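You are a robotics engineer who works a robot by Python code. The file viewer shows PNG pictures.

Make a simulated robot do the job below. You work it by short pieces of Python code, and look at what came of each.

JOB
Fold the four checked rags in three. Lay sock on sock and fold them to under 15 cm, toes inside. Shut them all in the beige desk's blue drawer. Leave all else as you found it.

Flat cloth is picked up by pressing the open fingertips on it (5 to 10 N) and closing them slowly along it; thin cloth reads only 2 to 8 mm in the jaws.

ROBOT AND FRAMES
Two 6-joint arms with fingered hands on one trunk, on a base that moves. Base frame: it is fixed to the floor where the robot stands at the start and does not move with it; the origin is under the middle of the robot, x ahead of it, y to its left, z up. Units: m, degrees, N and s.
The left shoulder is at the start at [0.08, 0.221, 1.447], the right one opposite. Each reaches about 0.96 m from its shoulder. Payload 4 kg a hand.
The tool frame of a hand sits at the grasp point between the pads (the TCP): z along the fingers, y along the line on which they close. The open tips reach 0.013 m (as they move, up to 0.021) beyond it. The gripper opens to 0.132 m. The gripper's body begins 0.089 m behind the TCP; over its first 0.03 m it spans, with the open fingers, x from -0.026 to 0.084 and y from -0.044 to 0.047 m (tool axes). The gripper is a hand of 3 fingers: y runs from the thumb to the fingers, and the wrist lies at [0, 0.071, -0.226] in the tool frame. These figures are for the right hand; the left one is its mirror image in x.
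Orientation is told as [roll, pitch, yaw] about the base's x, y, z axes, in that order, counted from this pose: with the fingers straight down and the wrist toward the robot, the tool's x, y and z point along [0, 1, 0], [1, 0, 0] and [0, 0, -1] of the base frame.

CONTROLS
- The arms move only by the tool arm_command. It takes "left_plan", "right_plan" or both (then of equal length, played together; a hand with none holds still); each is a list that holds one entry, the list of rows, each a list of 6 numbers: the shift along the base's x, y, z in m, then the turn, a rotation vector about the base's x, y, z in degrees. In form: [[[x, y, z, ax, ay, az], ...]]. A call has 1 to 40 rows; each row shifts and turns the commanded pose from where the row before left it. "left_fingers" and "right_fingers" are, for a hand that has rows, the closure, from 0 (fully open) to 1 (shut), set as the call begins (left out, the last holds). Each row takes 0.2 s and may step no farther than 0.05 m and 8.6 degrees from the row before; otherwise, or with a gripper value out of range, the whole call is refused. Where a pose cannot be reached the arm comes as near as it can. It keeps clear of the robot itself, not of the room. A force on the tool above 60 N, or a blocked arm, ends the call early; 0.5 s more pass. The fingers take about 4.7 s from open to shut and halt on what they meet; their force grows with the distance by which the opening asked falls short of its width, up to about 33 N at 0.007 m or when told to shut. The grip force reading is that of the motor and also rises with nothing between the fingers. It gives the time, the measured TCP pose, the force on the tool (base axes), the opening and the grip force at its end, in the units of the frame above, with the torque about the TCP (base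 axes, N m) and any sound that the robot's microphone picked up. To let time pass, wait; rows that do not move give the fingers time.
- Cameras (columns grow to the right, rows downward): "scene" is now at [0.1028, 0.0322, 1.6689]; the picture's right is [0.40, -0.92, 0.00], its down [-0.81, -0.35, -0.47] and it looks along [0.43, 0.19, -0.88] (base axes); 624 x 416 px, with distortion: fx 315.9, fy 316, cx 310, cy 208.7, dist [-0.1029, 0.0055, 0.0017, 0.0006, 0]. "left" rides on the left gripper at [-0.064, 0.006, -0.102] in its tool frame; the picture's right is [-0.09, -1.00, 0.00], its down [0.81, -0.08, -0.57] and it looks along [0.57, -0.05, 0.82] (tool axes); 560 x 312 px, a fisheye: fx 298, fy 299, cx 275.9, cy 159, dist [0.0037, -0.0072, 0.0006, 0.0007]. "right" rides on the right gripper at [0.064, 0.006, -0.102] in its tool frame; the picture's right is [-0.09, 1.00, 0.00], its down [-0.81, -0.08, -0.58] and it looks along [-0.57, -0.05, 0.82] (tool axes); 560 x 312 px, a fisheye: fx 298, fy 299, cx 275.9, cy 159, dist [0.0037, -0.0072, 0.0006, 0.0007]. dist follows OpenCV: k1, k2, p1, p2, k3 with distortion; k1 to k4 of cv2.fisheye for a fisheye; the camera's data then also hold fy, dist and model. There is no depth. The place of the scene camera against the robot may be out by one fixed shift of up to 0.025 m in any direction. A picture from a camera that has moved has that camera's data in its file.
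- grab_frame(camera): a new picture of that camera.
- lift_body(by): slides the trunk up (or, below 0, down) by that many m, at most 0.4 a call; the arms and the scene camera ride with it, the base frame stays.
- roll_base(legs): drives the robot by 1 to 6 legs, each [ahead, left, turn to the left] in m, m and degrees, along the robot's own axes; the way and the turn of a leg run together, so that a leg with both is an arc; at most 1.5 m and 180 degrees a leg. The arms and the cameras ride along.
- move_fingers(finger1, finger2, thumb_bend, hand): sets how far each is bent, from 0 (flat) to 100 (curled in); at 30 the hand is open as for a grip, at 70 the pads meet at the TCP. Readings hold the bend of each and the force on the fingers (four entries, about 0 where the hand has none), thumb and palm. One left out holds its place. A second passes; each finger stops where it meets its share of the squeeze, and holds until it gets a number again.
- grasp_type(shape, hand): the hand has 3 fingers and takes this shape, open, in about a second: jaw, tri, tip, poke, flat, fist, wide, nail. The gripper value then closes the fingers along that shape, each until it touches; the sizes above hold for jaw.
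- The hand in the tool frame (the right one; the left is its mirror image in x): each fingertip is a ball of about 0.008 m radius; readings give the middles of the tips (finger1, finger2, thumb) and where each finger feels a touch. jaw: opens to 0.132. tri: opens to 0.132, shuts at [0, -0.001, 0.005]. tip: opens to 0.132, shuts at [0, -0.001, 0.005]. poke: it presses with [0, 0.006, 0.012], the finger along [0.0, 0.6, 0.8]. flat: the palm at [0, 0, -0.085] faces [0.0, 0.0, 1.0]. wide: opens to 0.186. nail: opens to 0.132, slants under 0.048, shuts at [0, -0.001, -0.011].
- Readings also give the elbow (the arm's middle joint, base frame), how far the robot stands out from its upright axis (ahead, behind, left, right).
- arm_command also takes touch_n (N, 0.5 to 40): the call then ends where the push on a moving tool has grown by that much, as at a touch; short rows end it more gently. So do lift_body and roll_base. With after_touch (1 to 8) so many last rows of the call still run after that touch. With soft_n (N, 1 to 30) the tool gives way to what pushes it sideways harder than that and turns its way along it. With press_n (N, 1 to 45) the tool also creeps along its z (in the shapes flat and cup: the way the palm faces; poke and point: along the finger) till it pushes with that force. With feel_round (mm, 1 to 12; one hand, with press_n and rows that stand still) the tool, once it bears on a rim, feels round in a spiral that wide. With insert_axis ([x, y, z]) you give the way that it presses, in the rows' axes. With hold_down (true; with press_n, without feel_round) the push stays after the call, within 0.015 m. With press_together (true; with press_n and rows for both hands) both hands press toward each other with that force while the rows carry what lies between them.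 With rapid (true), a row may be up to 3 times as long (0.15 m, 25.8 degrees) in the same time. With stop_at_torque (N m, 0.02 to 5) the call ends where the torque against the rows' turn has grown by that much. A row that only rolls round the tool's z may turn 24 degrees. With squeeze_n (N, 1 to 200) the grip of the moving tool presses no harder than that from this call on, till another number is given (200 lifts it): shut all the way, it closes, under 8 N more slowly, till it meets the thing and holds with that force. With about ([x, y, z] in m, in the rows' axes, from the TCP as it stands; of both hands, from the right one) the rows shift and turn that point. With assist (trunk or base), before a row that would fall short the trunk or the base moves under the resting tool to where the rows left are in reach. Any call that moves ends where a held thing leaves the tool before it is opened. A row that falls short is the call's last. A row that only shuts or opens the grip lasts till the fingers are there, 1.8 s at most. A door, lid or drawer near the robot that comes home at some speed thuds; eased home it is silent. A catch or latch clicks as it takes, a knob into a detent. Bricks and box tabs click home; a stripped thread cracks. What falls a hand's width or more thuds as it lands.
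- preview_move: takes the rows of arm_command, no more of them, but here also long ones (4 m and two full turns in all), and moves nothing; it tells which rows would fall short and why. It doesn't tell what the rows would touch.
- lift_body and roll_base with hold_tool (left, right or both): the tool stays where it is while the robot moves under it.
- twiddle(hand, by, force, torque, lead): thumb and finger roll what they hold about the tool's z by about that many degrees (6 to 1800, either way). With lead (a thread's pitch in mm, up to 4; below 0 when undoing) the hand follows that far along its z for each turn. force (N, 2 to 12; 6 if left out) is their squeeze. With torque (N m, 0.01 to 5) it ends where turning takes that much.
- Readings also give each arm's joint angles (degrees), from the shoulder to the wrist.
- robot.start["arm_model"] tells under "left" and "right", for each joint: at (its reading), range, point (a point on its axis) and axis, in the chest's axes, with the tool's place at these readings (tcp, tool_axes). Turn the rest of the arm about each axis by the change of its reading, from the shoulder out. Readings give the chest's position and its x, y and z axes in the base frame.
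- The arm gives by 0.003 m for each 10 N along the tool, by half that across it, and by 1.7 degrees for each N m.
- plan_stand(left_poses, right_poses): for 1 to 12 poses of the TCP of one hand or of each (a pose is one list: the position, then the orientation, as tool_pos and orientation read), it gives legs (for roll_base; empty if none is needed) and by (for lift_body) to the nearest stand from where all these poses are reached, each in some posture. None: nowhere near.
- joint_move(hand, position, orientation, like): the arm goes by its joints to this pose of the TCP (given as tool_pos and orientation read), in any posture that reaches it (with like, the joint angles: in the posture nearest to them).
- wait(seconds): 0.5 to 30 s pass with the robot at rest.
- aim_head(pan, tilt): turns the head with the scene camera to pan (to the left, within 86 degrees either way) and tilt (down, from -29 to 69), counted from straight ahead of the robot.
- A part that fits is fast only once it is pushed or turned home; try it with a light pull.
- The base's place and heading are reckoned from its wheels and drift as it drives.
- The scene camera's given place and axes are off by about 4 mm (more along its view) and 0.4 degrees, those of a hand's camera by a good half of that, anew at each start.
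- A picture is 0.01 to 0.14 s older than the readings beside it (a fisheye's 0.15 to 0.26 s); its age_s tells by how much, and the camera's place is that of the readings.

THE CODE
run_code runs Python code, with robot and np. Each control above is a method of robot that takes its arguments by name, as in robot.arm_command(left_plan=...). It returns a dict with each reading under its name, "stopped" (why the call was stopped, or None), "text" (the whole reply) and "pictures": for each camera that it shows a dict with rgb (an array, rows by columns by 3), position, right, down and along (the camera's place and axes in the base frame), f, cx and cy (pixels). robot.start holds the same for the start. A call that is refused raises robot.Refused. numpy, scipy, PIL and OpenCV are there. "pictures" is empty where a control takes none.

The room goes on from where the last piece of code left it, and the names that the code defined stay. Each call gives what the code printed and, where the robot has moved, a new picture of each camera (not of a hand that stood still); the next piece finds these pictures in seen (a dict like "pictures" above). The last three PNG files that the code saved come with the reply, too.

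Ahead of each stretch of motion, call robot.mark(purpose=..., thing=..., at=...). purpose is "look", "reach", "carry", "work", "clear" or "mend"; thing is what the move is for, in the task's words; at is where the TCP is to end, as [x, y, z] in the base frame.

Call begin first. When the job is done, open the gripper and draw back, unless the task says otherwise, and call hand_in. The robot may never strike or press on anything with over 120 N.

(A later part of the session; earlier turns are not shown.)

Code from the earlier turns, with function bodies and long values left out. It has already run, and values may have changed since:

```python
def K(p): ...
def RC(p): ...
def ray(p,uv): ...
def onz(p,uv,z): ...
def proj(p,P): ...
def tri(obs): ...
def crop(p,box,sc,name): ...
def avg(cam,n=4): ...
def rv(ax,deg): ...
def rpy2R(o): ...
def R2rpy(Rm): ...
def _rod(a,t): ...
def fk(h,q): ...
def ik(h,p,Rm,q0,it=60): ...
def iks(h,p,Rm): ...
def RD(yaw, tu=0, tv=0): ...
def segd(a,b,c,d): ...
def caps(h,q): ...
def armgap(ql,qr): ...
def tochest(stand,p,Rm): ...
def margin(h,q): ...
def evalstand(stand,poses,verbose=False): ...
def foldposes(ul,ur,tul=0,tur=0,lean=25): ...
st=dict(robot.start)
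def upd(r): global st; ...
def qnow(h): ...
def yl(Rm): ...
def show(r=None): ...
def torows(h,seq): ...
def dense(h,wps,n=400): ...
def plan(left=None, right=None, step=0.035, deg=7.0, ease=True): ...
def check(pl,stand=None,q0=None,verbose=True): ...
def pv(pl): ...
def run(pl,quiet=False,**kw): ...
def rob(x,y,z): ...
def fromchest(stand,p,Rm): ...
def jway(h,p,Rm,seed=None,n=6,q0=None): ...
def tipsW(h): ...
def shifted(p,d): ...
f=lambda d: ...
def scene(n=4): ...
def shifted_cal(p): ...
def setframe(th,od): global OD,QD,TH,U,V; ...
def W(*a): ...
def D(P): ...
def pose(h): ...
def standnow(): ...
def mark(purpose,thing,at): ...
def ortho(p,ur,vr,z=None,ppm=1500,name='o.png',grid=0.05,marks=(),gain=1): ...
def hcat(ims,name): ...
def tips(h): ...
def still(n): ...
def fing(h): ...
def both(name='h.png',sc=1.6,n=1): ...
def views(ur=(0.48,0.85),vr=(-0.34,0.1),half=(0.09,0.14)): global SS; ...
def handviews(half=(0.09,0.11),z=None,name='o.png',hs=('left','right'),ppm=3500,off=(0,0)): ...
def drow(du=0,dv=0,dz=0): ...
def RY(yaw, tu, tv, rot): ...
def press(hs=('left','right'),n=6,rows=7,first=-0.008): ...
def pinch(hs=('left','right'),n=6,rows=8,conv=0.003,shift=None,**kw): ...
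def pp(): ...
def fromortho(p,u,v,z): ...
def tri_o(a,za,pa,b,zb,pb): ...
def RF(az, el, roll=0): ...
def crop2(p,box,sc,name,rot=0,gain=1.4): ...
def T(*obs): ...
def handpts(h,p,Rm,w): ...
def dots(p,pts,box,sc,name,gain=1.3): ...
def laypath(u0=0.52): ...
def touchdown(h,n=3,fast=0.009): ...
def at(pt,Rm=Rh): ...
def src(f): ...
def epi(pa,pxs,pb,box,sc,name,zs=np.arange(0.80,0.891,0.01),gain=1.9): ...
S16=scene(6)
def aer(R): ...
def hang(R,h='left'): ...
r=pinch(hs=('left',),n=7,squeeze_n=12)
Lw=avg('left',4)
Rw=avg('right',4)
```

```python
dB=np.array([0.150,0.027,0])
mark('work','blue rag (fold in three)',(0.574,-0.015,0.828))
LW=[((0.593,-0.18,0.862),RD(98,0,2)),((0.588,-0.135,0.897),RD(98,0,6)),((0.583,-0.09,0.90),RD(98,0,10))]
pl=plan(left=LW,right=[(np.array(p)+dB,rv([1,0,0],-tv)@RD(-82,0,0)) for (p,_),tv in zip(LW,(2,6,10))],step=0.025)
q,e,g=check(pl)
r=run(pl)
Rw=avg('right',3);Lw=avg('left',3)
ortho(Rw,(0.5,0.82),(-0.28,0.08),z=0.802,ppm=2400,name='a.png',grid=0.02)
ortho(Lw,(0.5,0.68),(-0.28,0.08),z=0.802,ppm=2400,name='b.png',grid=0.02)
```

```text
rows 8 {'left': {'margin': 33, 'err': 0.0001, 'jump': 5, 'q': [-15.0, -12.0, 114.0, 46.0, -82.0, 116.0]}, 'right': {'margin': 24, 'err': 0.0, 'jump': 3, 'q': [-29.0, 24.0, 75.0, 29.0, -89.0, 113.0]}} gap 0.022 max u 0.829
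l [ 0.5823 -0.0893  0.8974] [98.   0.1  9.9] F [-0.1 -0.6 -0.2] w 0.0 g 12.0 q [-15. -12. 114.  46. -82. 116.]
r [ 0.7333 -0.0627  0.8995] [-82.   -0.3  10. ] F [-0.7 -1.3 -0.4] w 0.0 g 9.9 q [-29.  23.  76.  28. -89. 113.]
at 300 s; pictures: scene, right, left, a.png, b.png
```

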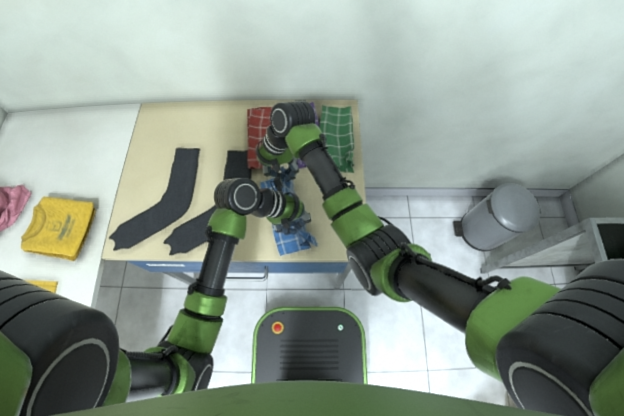

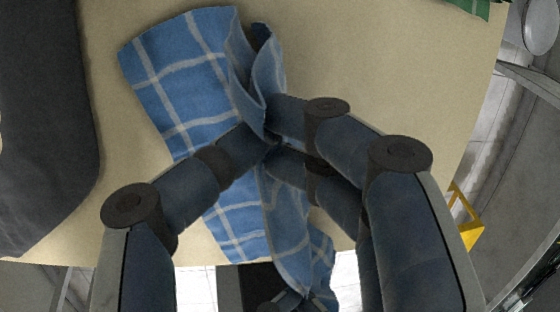

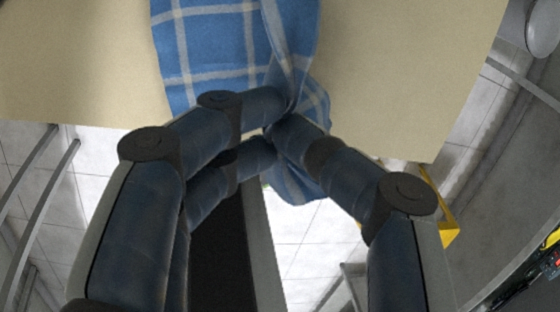

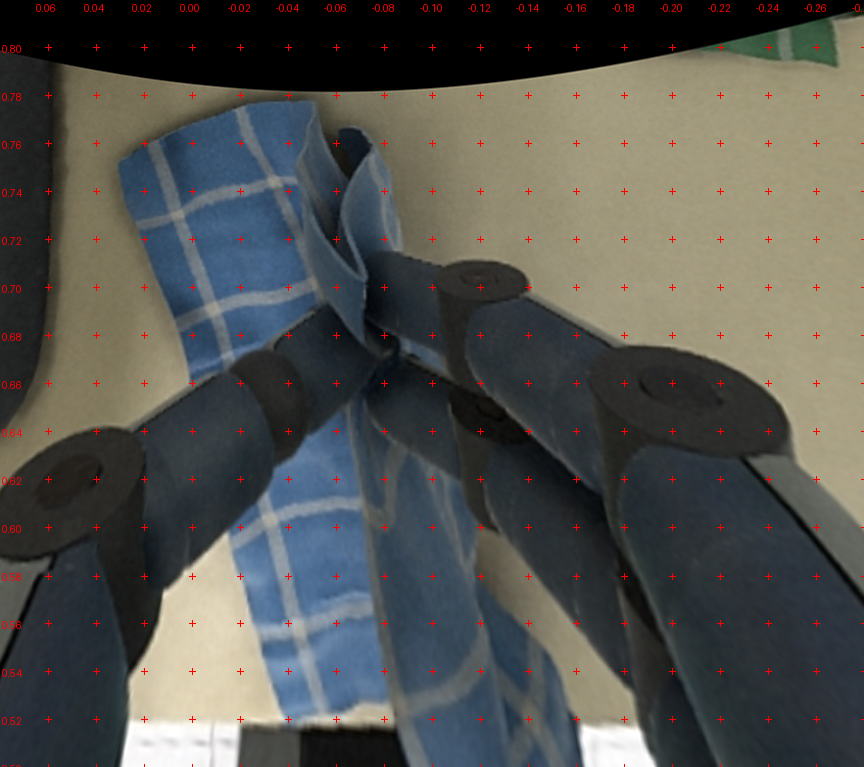

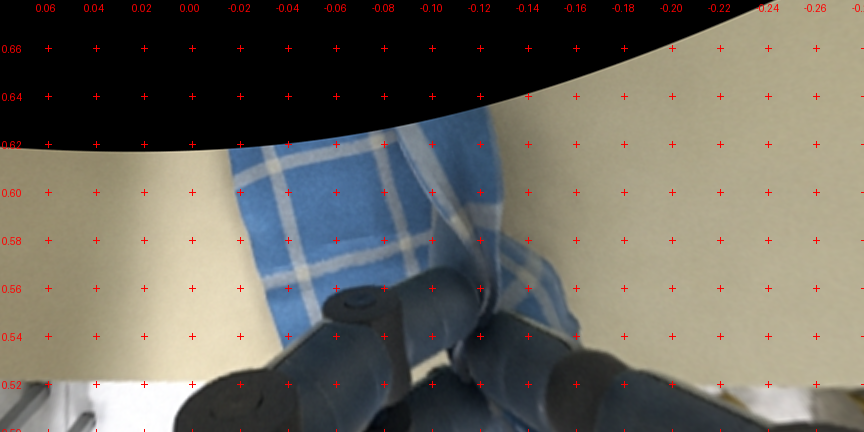

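```python
Rw=avg('right',6);Lw=avg('left',6);Sw=scene(6)
crop2(Rw,(190,0,350,130),8,'a.png',gain=1.7)
crop2(Lw,(220,0,370,220),5,'b.png',gain=1.7)
crop2(Sw,(250,160,340,270),9,'c.png',gain=1.4)
```

```text
at 300 s; pictures: a.png, b.png, c.png
```

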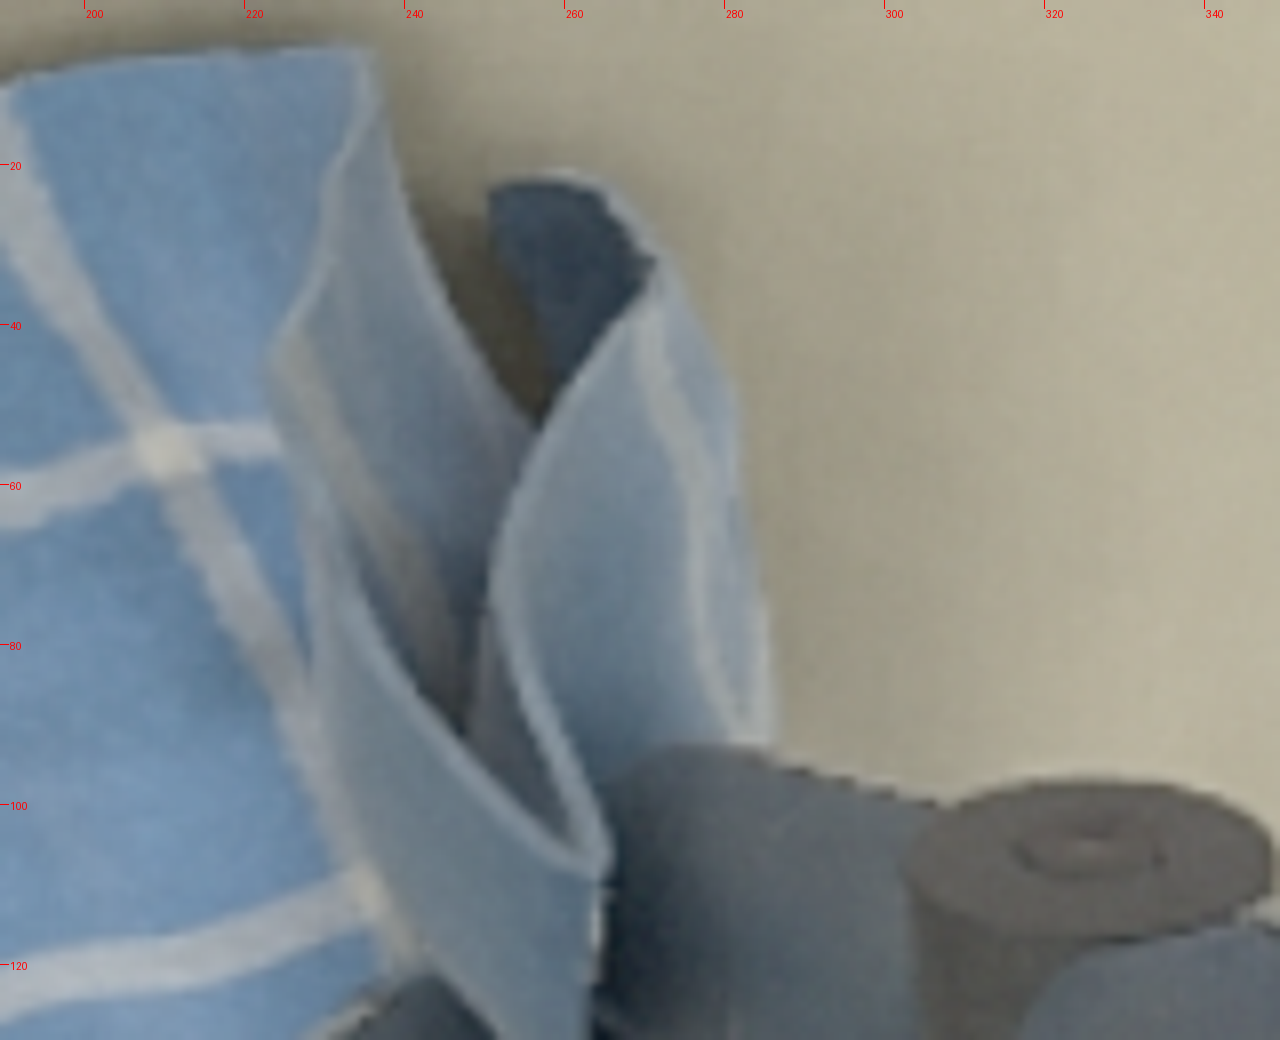

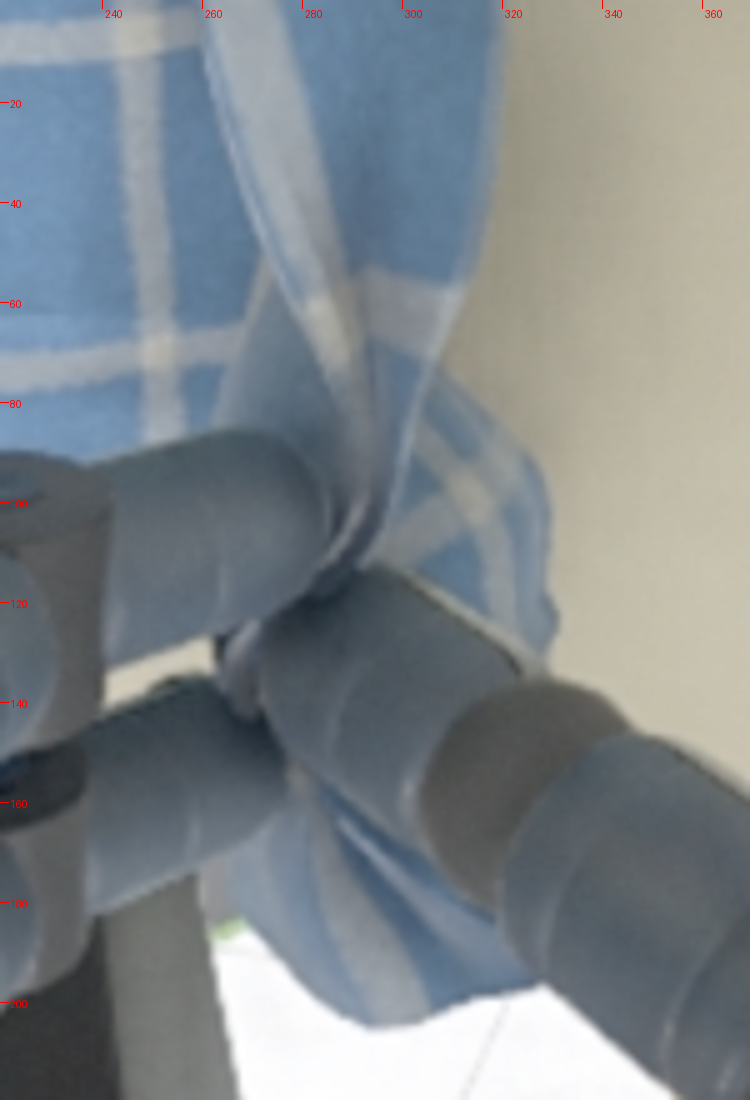

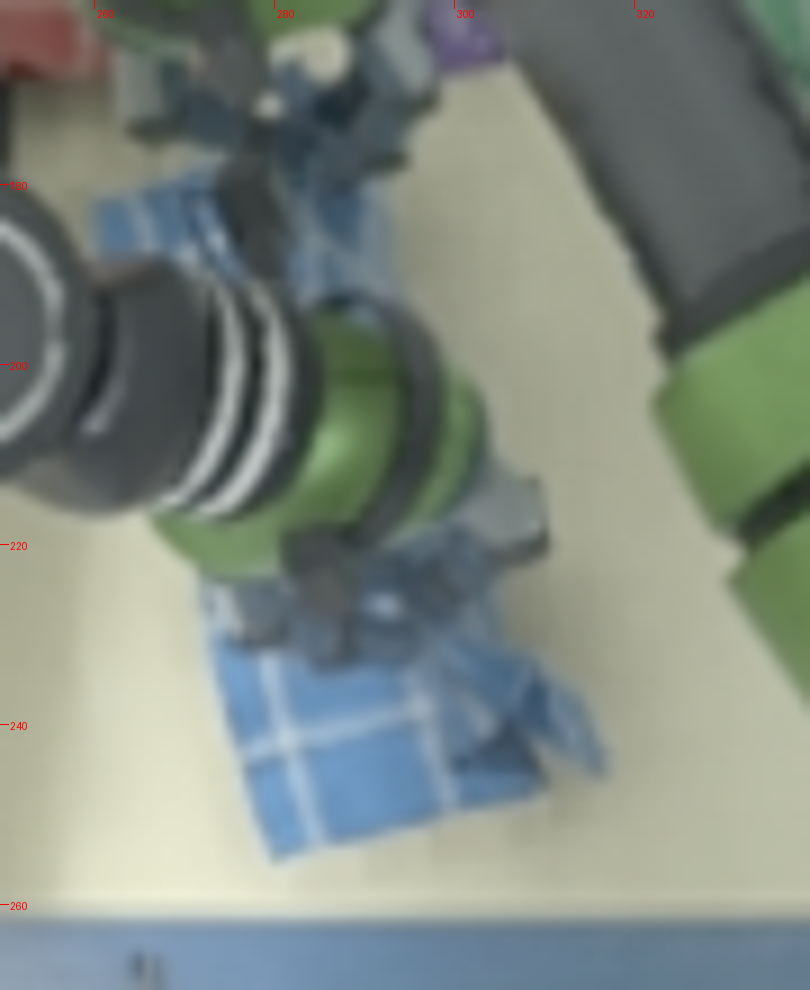

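```python
pl=plan(left=[((0.577,-0.058,0.879),RD(101,0,15)),((0.572,-0.037,0.829),RD(103,0,20))],
        right=[((0.726,-0.024,0.879),RD(-79,0,15)),((0.720,0.002,0.829),RD(-77,0,20))],step=0.02)
q,e,g=check(pl)
r=run(pl)
views(ur=(0.48,0.85),vr=(-0.22,0.12),half=(0.08,0.12))
```

```text
rows 7 {'left': {'margin': 33, 'err': 0.0002, 'jump': 3, 'q': [2.0, -16.0, 102.0, 60.0, -81.0, 96.0]}, 'right': {'margin': 27, 'err': 0.0001, 'jump': 7, 'q': [-38.0, 36.0, 42.0, 21.0, -75.0, 112.0]}} gap 0.024 max u 0.818
l [ 0.5721 -0.0368  0.8285] [102.8  -0.   20. ] F [-0.6 -0.3  0.3] w 0.0 g 11.4 q [  2. -16. 102.  60. -81.  96.]
r [0.72   0.0025 0.829 ] [-77.1   0.1  19.8] F [-1.7 -1.5  0.4] w 0.0 g 10.5 q [-38.  36.  44.  21. -75. 112.]
at 302 s; pictures: scene, right, left, s.png, o.png
```

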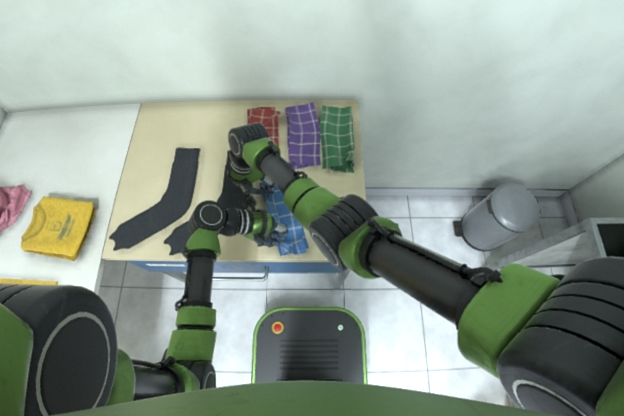

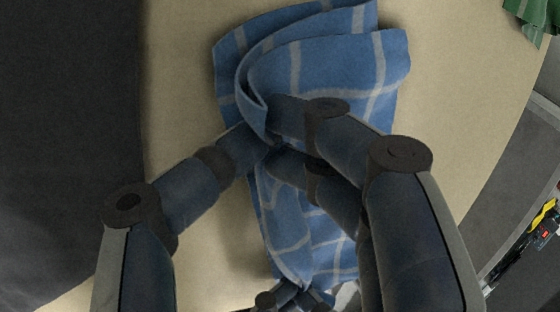

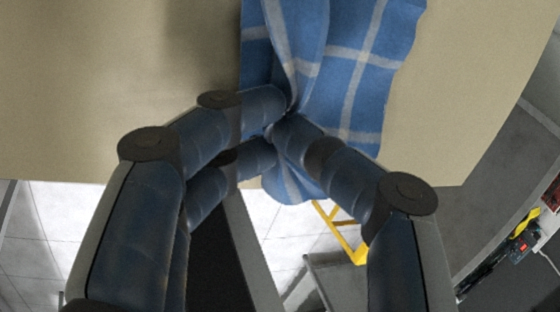

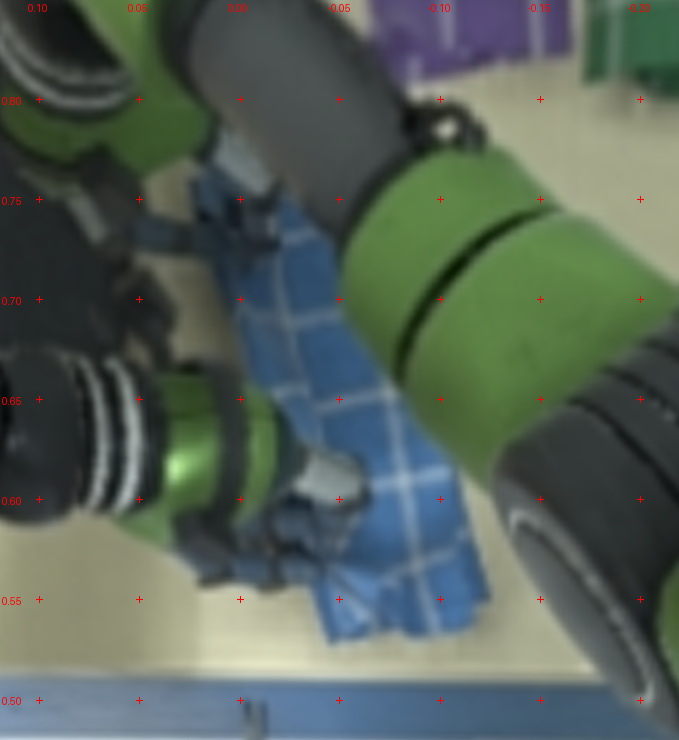

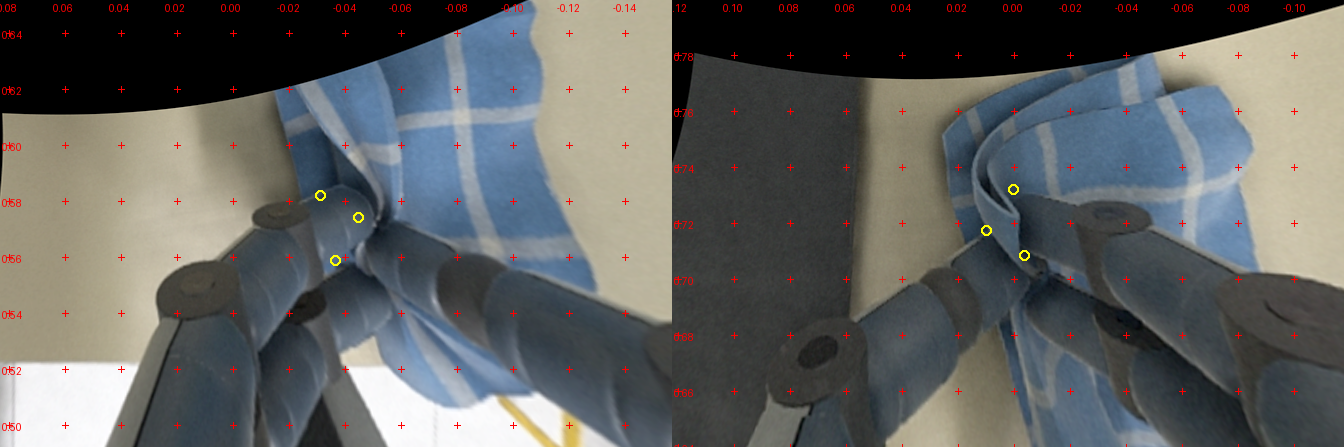

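```python
mark('clear','blue rag',(0.56,-0.01,0.94))
rows=[drow(0,0.002,0),drow(0,0.003,0.001),drow(0,0.003,0.003),drow(0,0.004,0.005),drow(0,0.005,0.010)]
r=upd(robot.arm_command(left_plan=[rows],right_plan=[rows],left_fingers=0.72,right_fingers=0.72));show(r)
pl=plan(left=[((0.568,-0.008,0.885),RD(102,0,15)),((0.555,0.0,0.94),RD(100,0,6))],
        right=[((0.722,0.02,0.89),RD(-79,0,13)),((0.76,-0.2,0.95),RD(-90,0,0))],step=0.04)
q,e,g=check(pl);r=pv(pl)
if e<1e-3 and 'every row' in r['text']:
    r=run(pl)
    S24=scene(8);ortho(S24,(0.48,1.1),(-0.32,0.52),z=0.803,ppm=1800,name='a.png',gain=1.3)
```

```text
l [ 0.5727 -0.0201  0.8471] [102.8  -0.   20. ] F [-0.7 -0.2 -0.3] w 0.0376 g 0.0 q [  5. -16. 106.  60. -85.  97.]
r [0.7203 0.0187 0.8478] [-77.1   0.1  19.8] F [-1.6 -1.4 -0.5] w 0.0372 g 0.0 q [-40.  37.  44.  21. -77. 114.]
rows 9 {'left': {'margin': 19, 'err': 0.0002, 'jump': 7, 'q': [-1.0, -17.0, 127.0, 45.0, -96.0, 113.0]}, 'right': {'margin': 16, 'err': 0.0001, 'jump': 12, 'q': [-9.0, 18.0, 91.0, 40.0, -99.0, 108.0]}} gap 0.026 max u 0.846
every row is in reach
left fingertips at the last pose, as now bent (base frame): [[0.511, 0.233, 0.932], [0.49, 0.221, 0.933], [0.529, 0.181, 0.939]]
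right fingertips at the last pose, as now bent (base frame): [[0.799, 0.073, 0.946], [0.776, 0.065, 0.946], [0.768, 0.12, 0.946]]
l [ 0.555  -0.0004  0.9402] [100.1   0.3   6.2] F [-0.2  0.3 -0.5] w 0.0376 g 0.0 q [ -1. -17. 127.  45. -97. 113.]
r [ 0.7597 -0.1998  0.9506] [-89.8   0.2   0.3] F [-0.3 -0.1 -0.2] w 0.0372 g 0.2 q [ -9.  18.  91.  40. -99. 109.]
at 308 s; pictures: scene, right, left, a.png
```

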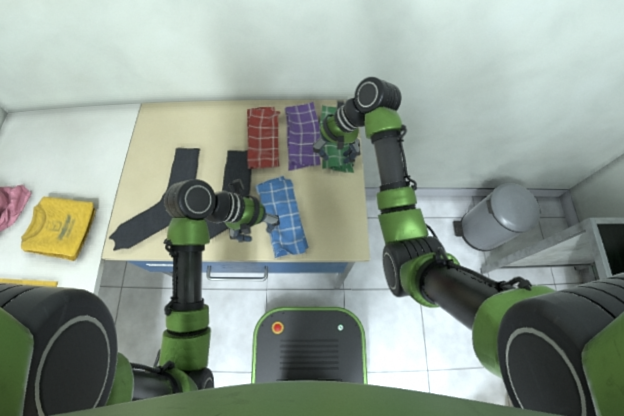

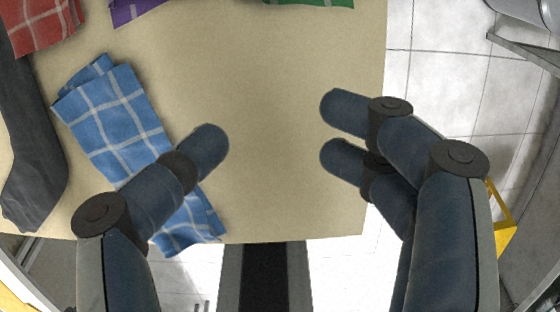

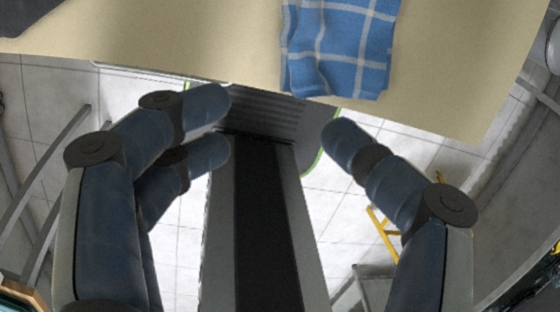

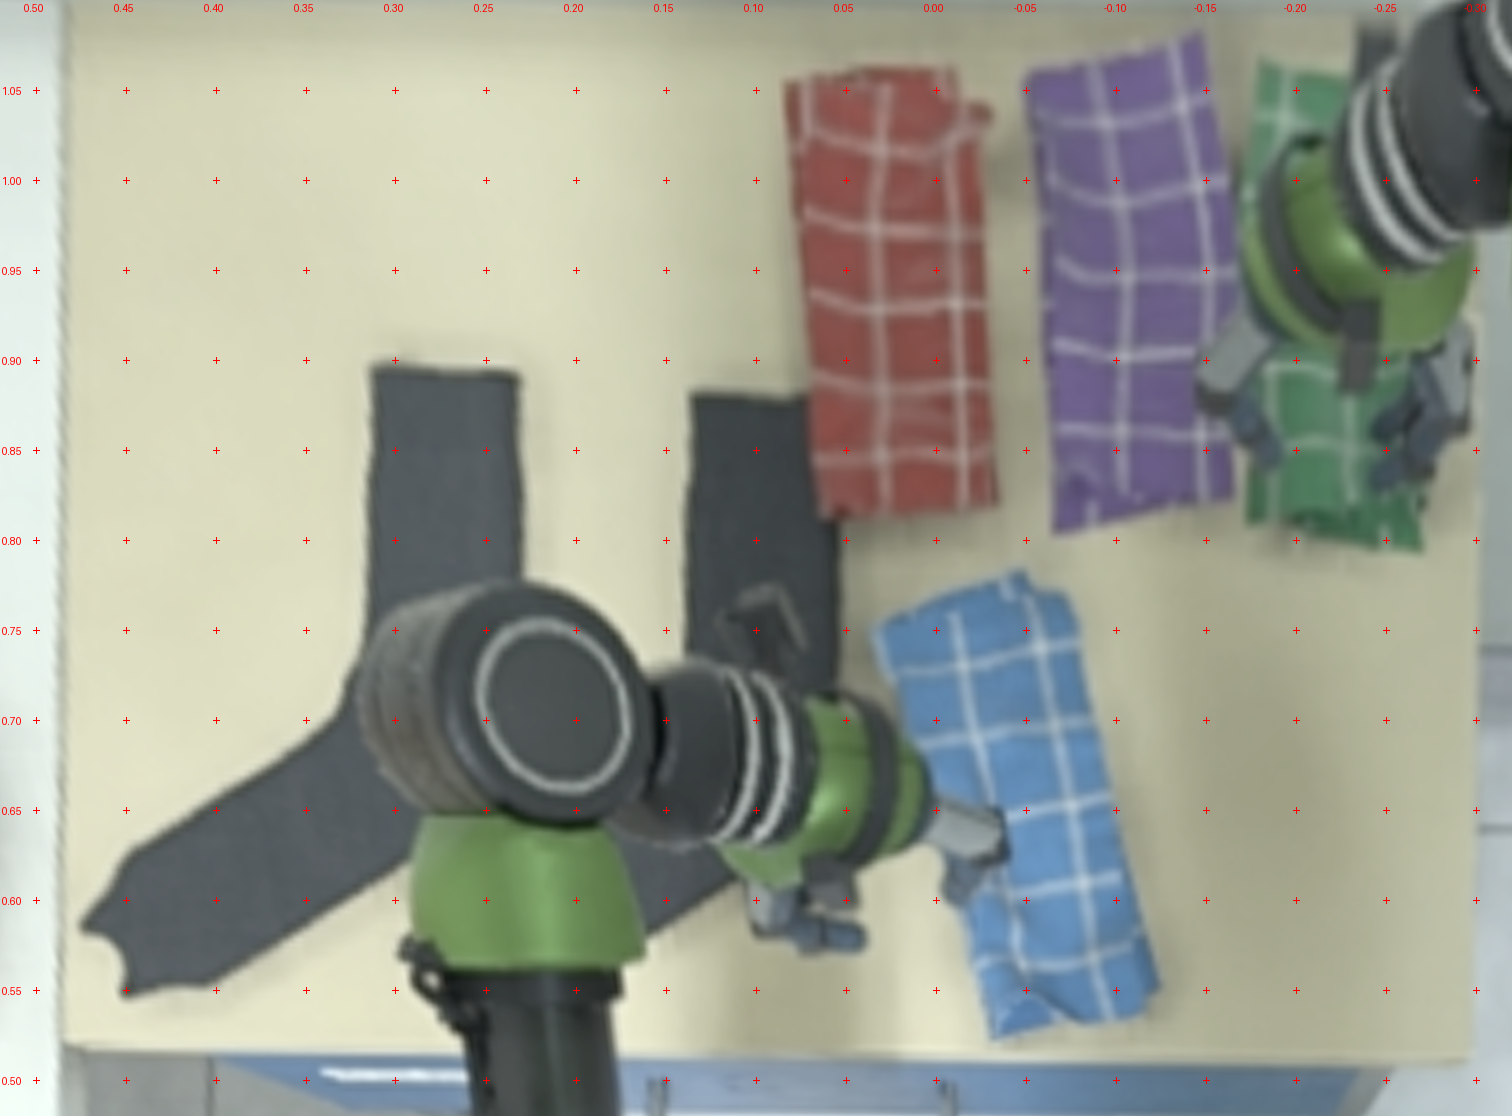

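```python
ortho(S16,(0.5,0.95),(0.0,0.5),z=0.804,ppm=2800,name='a.png',gain=1.5,grid=0.02)
ortho(SS,(0.5,0.95),(0.0,0.5),z=0.804,ppm=2800,name='b.png',gain=1.5,grid=0.02)
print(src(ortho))
```

```text
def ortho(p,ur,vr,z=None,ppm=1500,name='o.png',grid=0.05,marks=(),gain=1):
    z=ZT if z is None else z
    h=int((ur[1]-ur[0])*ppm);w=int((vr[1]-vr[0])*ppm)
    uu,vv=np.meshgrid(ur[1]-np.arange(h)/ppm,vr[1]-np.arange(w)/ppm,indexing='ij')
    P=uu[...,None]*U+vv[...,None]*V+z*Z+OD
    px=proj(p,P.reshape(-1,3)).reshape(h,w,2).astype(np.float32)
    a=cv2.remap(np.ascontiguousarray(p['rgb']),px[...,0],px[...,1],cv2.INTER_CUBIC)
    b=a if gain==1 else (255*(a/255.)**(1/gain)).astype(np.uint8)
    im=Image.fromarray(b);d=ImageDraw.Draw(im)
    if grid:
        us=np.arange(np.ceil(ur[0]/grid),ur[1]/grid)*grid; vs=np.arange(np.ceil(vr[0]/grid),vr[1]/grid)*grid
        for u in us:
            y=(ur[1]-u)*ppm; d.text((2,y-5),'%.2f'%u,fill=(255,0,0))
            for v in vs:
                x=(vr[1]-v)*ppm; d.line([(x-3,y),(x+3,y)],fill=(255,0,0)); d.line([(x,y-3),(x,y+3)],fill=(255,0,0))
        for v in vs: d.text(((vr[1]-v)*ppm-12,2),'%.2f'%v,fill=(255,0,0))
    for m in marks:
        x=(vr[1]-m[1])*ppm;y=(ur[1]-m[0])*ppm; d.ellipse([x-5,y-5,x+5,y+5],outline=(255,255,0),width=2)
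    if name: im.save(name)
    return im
at 308 s; pictures: a.png, b.png
```

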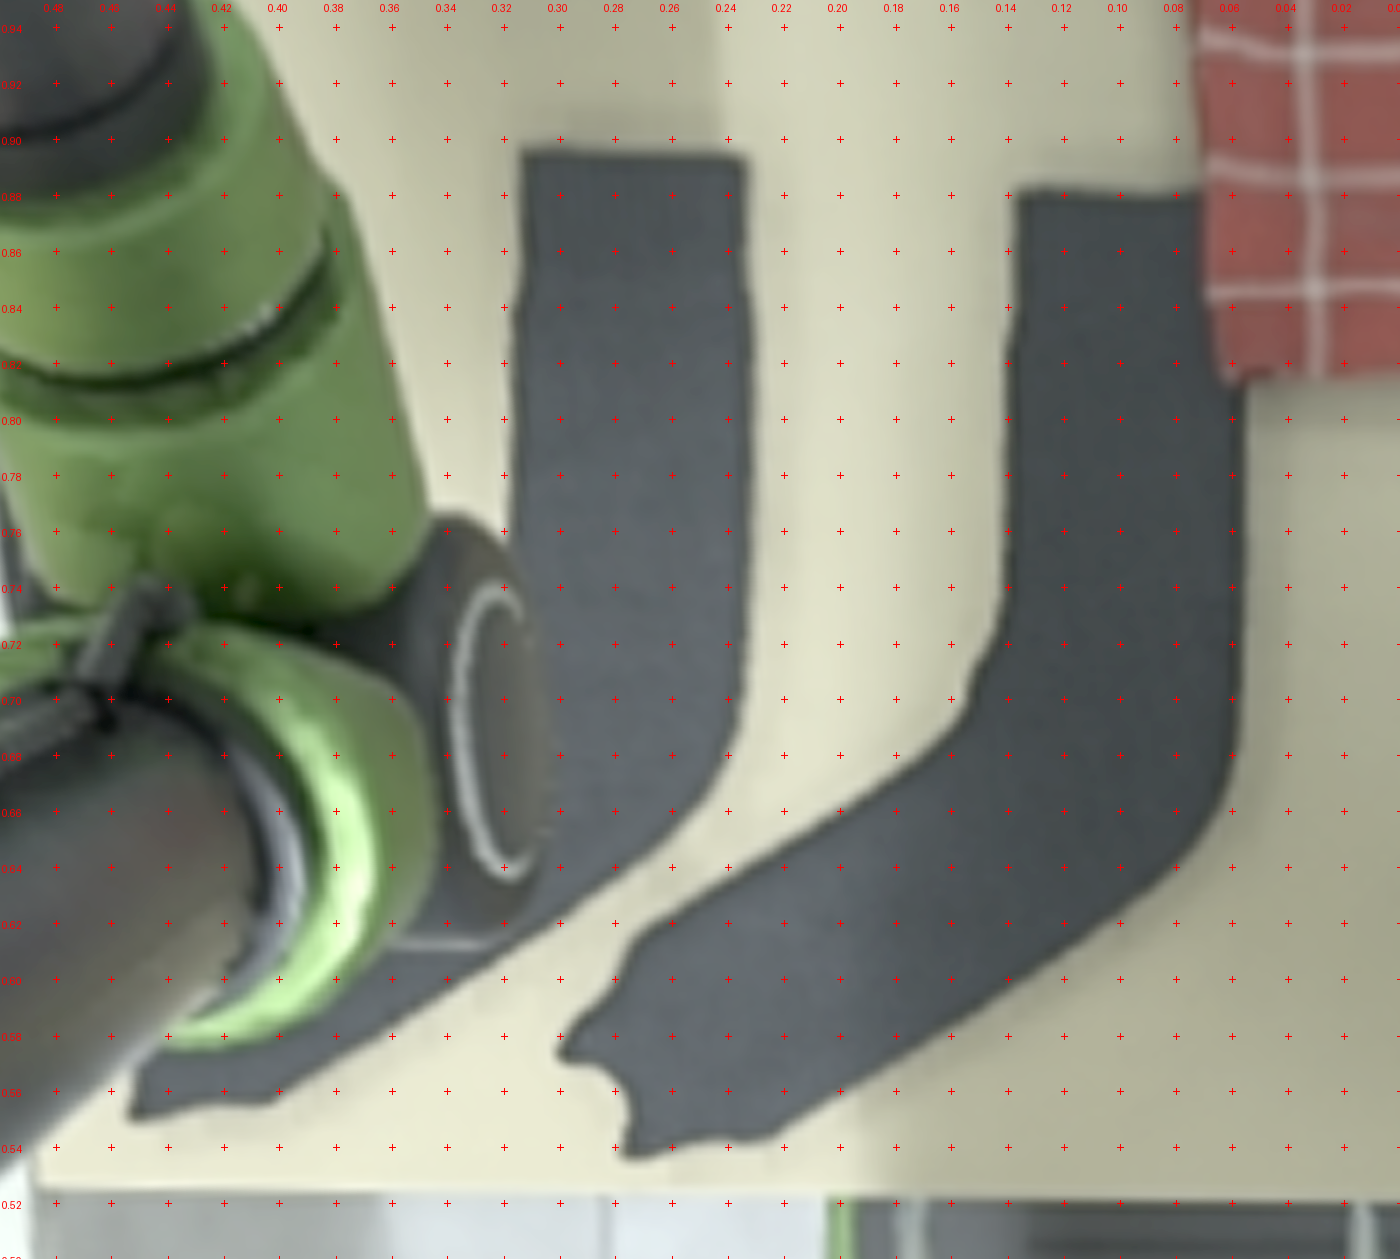

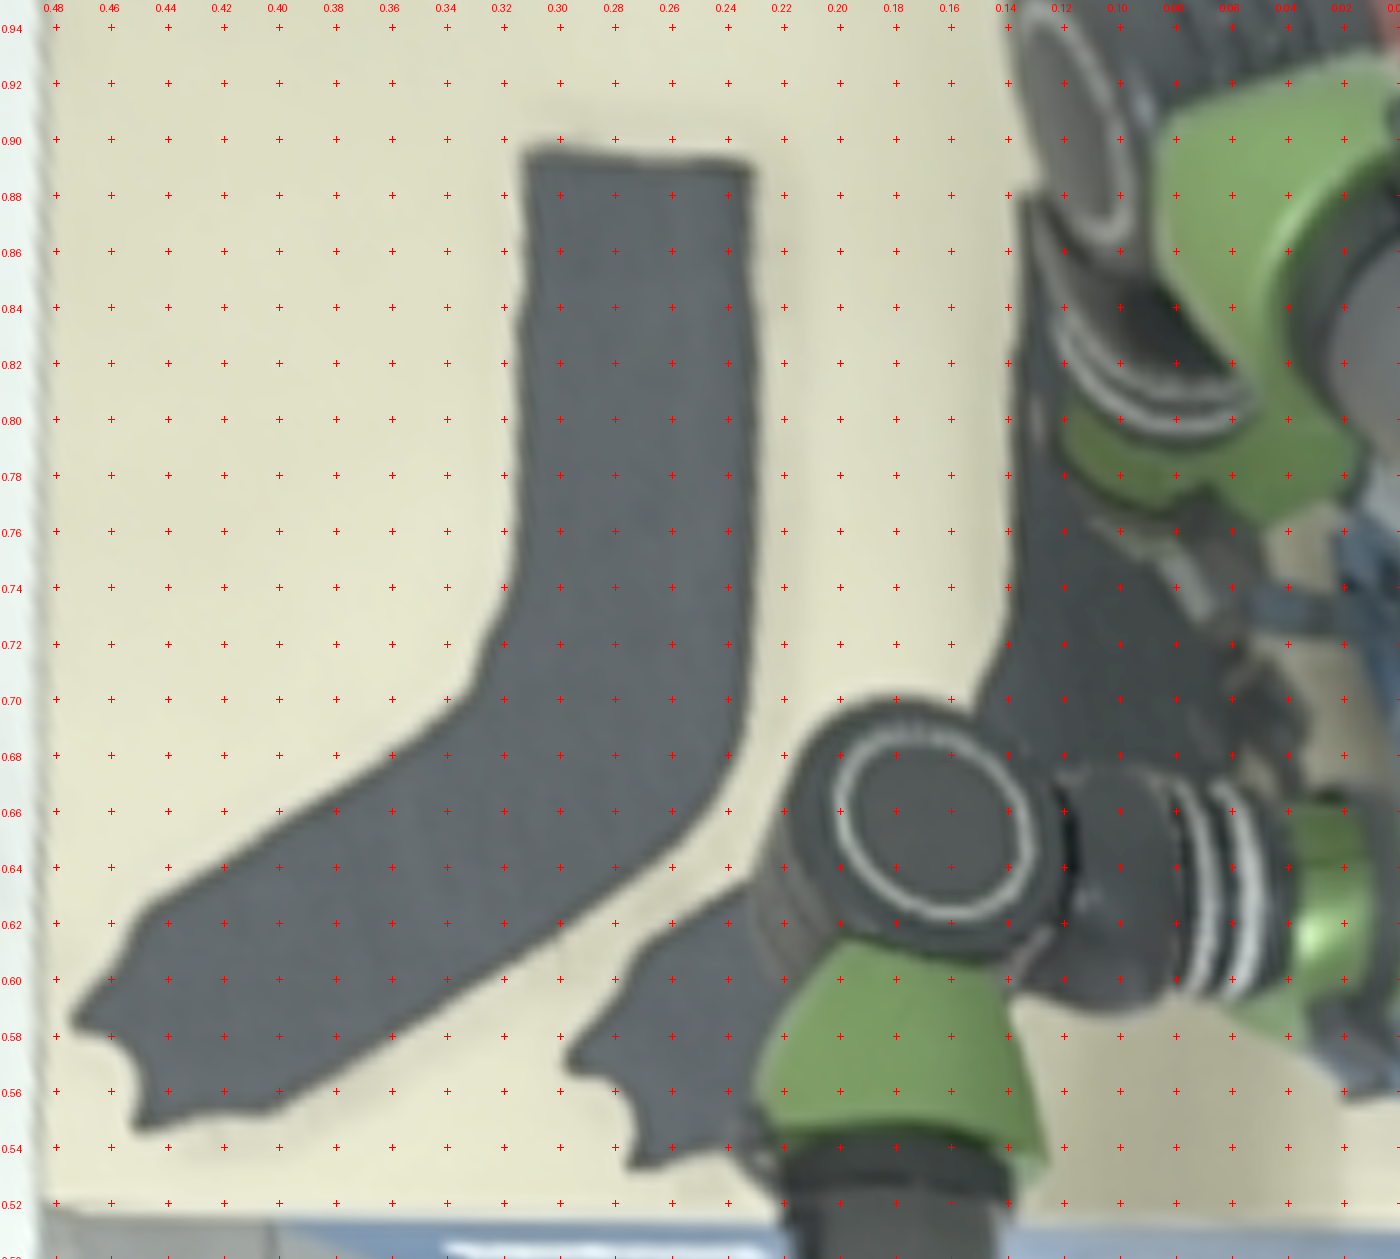

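```python
sockB=np.array([(0.882,0.137),(0.879,0.057),(0.80,0.055),(0.70,0.057),(0.665,0.063),(0.645,0.077),(0.543,0.226),(0.536,0.277),(0.565,0.278),(0.573,0.300),(0.615,0.273),(0.678,0.175),(0.695,0.156),(0.73,0.141),(0.83,0.139)])
dAB=np.array([0.0135,0.1765])
P=lambda *a:np.array(a,float)
poses=[(P(0.578,0.252,0.815),RD(123),P(0.855,0.098,0.815),RD(-90)),
       (P(0.585,0.36,0.92),RD(123),P(0.86,0.2,0.92),RD(-90)),
       (P(0.592,0.429,0.82),RD(123),P(0.868,0.274,0.82),RD(-90)),
       (P(0.605,0.41,0.815),RD(115),P(0.80,0.15,0.9),RD(-90)),
       (P(0.70,0.33,0.95),RD(140),P(0.80,0.05,0.9),RD(-90)),
       (P(0.84,0.275,0.835),RD(160,10,0),P(0.80,0.05,0.9),RD(-90)),
       (P(0.75,0.45,0.92),RD(110),P(0.87,0.274,0.815),RD(-90,5,0)),
       (P(0.75,0.45,0.92),RD(110),P(0.69,0.274,0.85),RD(-90,-50,0))]
res=[]
for su in (0.22,0.26,0.30,0.34):
    for sv in (0.03,0.08,0.13):
        for hd in (0,12):
            for sz in (1.447,1.38):
                res.append((evalstand((su,sv,hd,sz),poses),su,sv,hd,sz))
res.sort(key=lambda x:-x[0][0])
for x in res[:20]: print(x)
```

```text
((np.float64(7.2), np.float64(0.13), np.float64(1.071)), 0.26, 0.13, 12, 1.447)
((np.float64(6.3), np.float64(0.093), np.float64(1.003)), 0.22, 0.08, 12, 1.38)
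((np.float64(6.2), np.float64(0.117), np.float64(1.003)), 0.22, 0.13, 12, 1.38)
((np.float64(6.1), np.float64(0.093), np.float64(1.07)), 0.3, 0.13, 0, 1.447)
((np.float64(4.9), np.float64(0.108), np.float64(1.005)), 0.26, 0.13, 12, 1.38)
((np.float64(4.9), np.float64(0.121), np.float64(1.071)), 0.3, 0.13, 12, 1.447)
((np.float64(4.6), np.float64(0.081), np.float64(1.071)), 0.34, 0.13, 0, 1.447)
((np.float64(3.0), np.float64(0.08), np.float64(1.003)), 0.26, 0.08, 12, 1.38)
((np.float64(3.0), np.float64(0.099), np.float64(1.004)), 0.3, 0.13, 12, 1.38)
((np.float64(1.8), np.float64(0.084), np.float64(1.003)), 0.26, 0.13, 0, 1.38)
((np.float64(1.7), np.float64(0.094), np.float64(1.07)), 0.3, 0.08, 12, 1.447)
((np.float64(1.2), np.float64(0.049), np.float64(1.071)), 0.34, 0.08, 0, 1.447)
((np.float64(1.0), np.float64(0.056), np.float64(1.003)), 0.26, 0.03, 12, 1.38)
((np.float64(0.7), np.float64(0.089), np.float64(1.004)), 0.34, 0.13, 12, 1.38)
((np.float64(0.1), np.float64(0.068), np.float64(1.003)), 0.3, 0.08, 12, 1.38)
((-1, 0, 0), 0.22, 0.03, 0, 1.447)
((-1, 0, 0), 0.22, 0.03, 0, 1.38)
((-1, 0, 0), 0.22, 0.03, 12, 1.447)
((-1, 0, 0), 0.22, 0.03, 12, 1.38)
((-1, 0, 0), 0.22, 0.08, 0, 1.447)
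at 308 s; pictures: none, as the robot has not moved
```

```python
for s in [(0.30,0.12,0,1.447),(0.34,0.12,0,1.447)]:
    print(s,evalstand(s,poses,verbose=True))
crop2(S24,(0,150,400,416),3,'a.png',gain=1.2)
```

```text
[-10. -33. 117.  33. -59. 122.] [-15.  19.  67.  40. -77.  99.] 0.209
[ 25. -30. 133.  40. -95. 104.] [-26.  25.  76.  36. -82. 116.] 0.226
[ 40. -23. 112.  40. -94.  84.] [-32.  37.  38.  40. -58. 105.] 0.225
[ 34. -22. 111.  40. -95.  82.] [-23.  12.  90.  36. -85. 116.] 0.244
[  8. -15. 128.  28. -85. 137.] [-11.   8.  96.  39. -94. 107.] 0.21
[ -5.   9.  85.  11. -65. 165.] [-11.   8.  96.  39. -94. 107.] 0.142
[  27.    2.  106.   42. -108.   97.] [-31.  50.  12.  47. -53.  96.] 0.138
[  27.    2.  106.   42. -108.   97.] [-66.  -6.  90. -34. -29. 158.] 0.087
(0.3, 0.12, 0, 1.447) (np.float64(6.7), np.float64(0.087), np.float64(1.07))
[-13. -39. 120.  33. -54. 123.] [-16.  12.  77.  39. -78. 102.] 0.21
[ 32. -37. 137.  40. -97.  97.] [-28.  19.  84.  35. -83. 120.] 0.226
[ 48. -28. 115.  39. -98.  77.] [-34.  28.  53.  37. -62. 112.] 0.222
[ 41. -27. 114.  39. -98.  76.] [-25.   7.  97.  36. -85. 118.] 0.244
[  9. -21. 133.  29. -84. 135.] [-12.   2. 103.  39. -94. 109.] 0.209
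[ -6.   2.  93.  11. -66. 165.] [-12.   2. 103.  39. -94. 109.] 0.142
[  30.   -3.  112.   43. -111.   95.] [-33.  33.  44.  40. -63. 110.] 0.138
[  30.   -3.  112.   43. -111.   95.] [-72.  -8.  92. -42. -33. 168.] 0.074
(0.34, 0.12, 0, 1.447) (np.float64(3.9), np.float64(0.074), np.float64(1.07))
at 308 s; pictures: a.png
```

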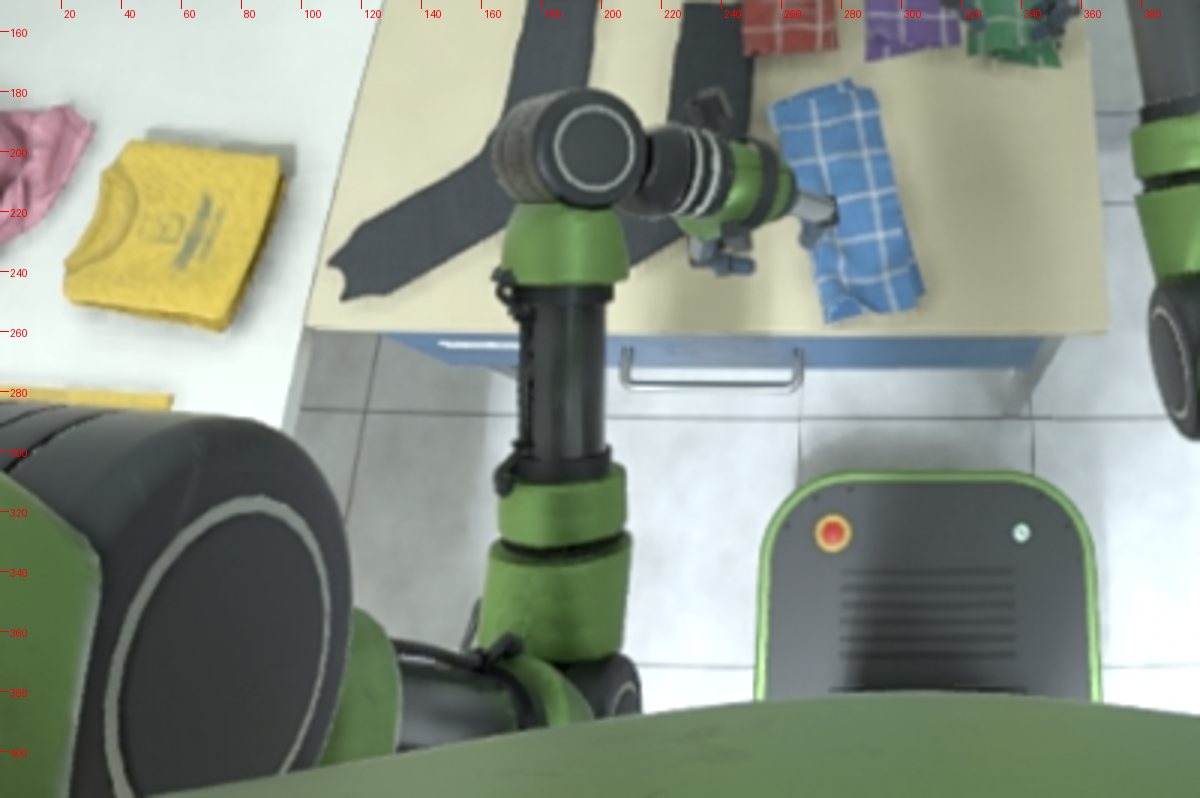

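```python
mark('reach','sock (toe and cuff)',(0.578,0.252,0.90))
r=upd(robot.roll_base(legs=[[0.03,0.244,0.4],[0.08,0,0]]));show(r);print(standnow())
pl=plan(left=[((0.585,0.248,0.895),RD(123))],right=[((0.85,0.103,0.895),RD(-90))],step=0.035)
q,e,g=check(pl);r=pv(pl)
if e<1e-3 and 'every row' in r['text']:
    r=run(pl,left_fingers=0.74,right_fingers=0.76)
    SS=scene();ortho(SS,(0.5,0.95),(-0.05,0.5),z=0.804,ppm=2000,name='s.png',gain=1.4);handviews(half=(0.08,0.11),ppm=3200,z=0.804)
```

```text
l [0.6636 0.2467 0.9404] [100.4   0.1   6. ] F [-0.2  0.3 -0.5] w 0.0376 g 0.0 q [ -1. -17. 127.  45. -96. 113.]
r [0.8698 0.0486 0.951 ] [-89.5   0.1   0.3] F [-0.3 -0.3  0.3] w 0.0372 g 0.0 q [ -9.  18.  91.  40. -99. 109.]
(0.31006051730879564, 0.12423313002062107, -0.20823290326582192, 1.4472)
rows 5 {'left': {'margin': 15, 'err': 0.0001, 'jump': 8, 'q': [-13.0, -35.0, 132.0, 29.0, -68.0, 132.0]}, 'right': {'margin': 17, 'err': 0.0002, 'jump': 3, 'q': [-16.0, 15.0, 85.0, 38.0, -88.0, 109.0]}} gap 0.182 max u 0.953
every row is in reach
left fingertips at the last pose, as now bent (base frame): [[0.437, 0.473, 0.89], [0.424, 0.453, 0.89], [0.475, 0.431, 0.891]]
right fingertips at the last pose, as now bent (base frame): [[0.773, 0.388, 0.89], [0.75, 0.38, 0.89], [0.742, 0.435, 0.891]]
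l [0.5859 0.2481 0.8947] [122.9   0.1  -0.2] F [-0.1  0.3  0.1] w 0.0353 g 0.1 q [-13. -35. 132.  28. -68. 133.]
r [0.8504 0.1032 0.894 ] [-90.   -0.    0.1] F [ 0.3 -0.4  0.7] w 0.0304 g 0.1 q [-16.  15.  85.  38. -88. 109.]
at 313 s; pictures: scene, right, left, s.png, o.png
```

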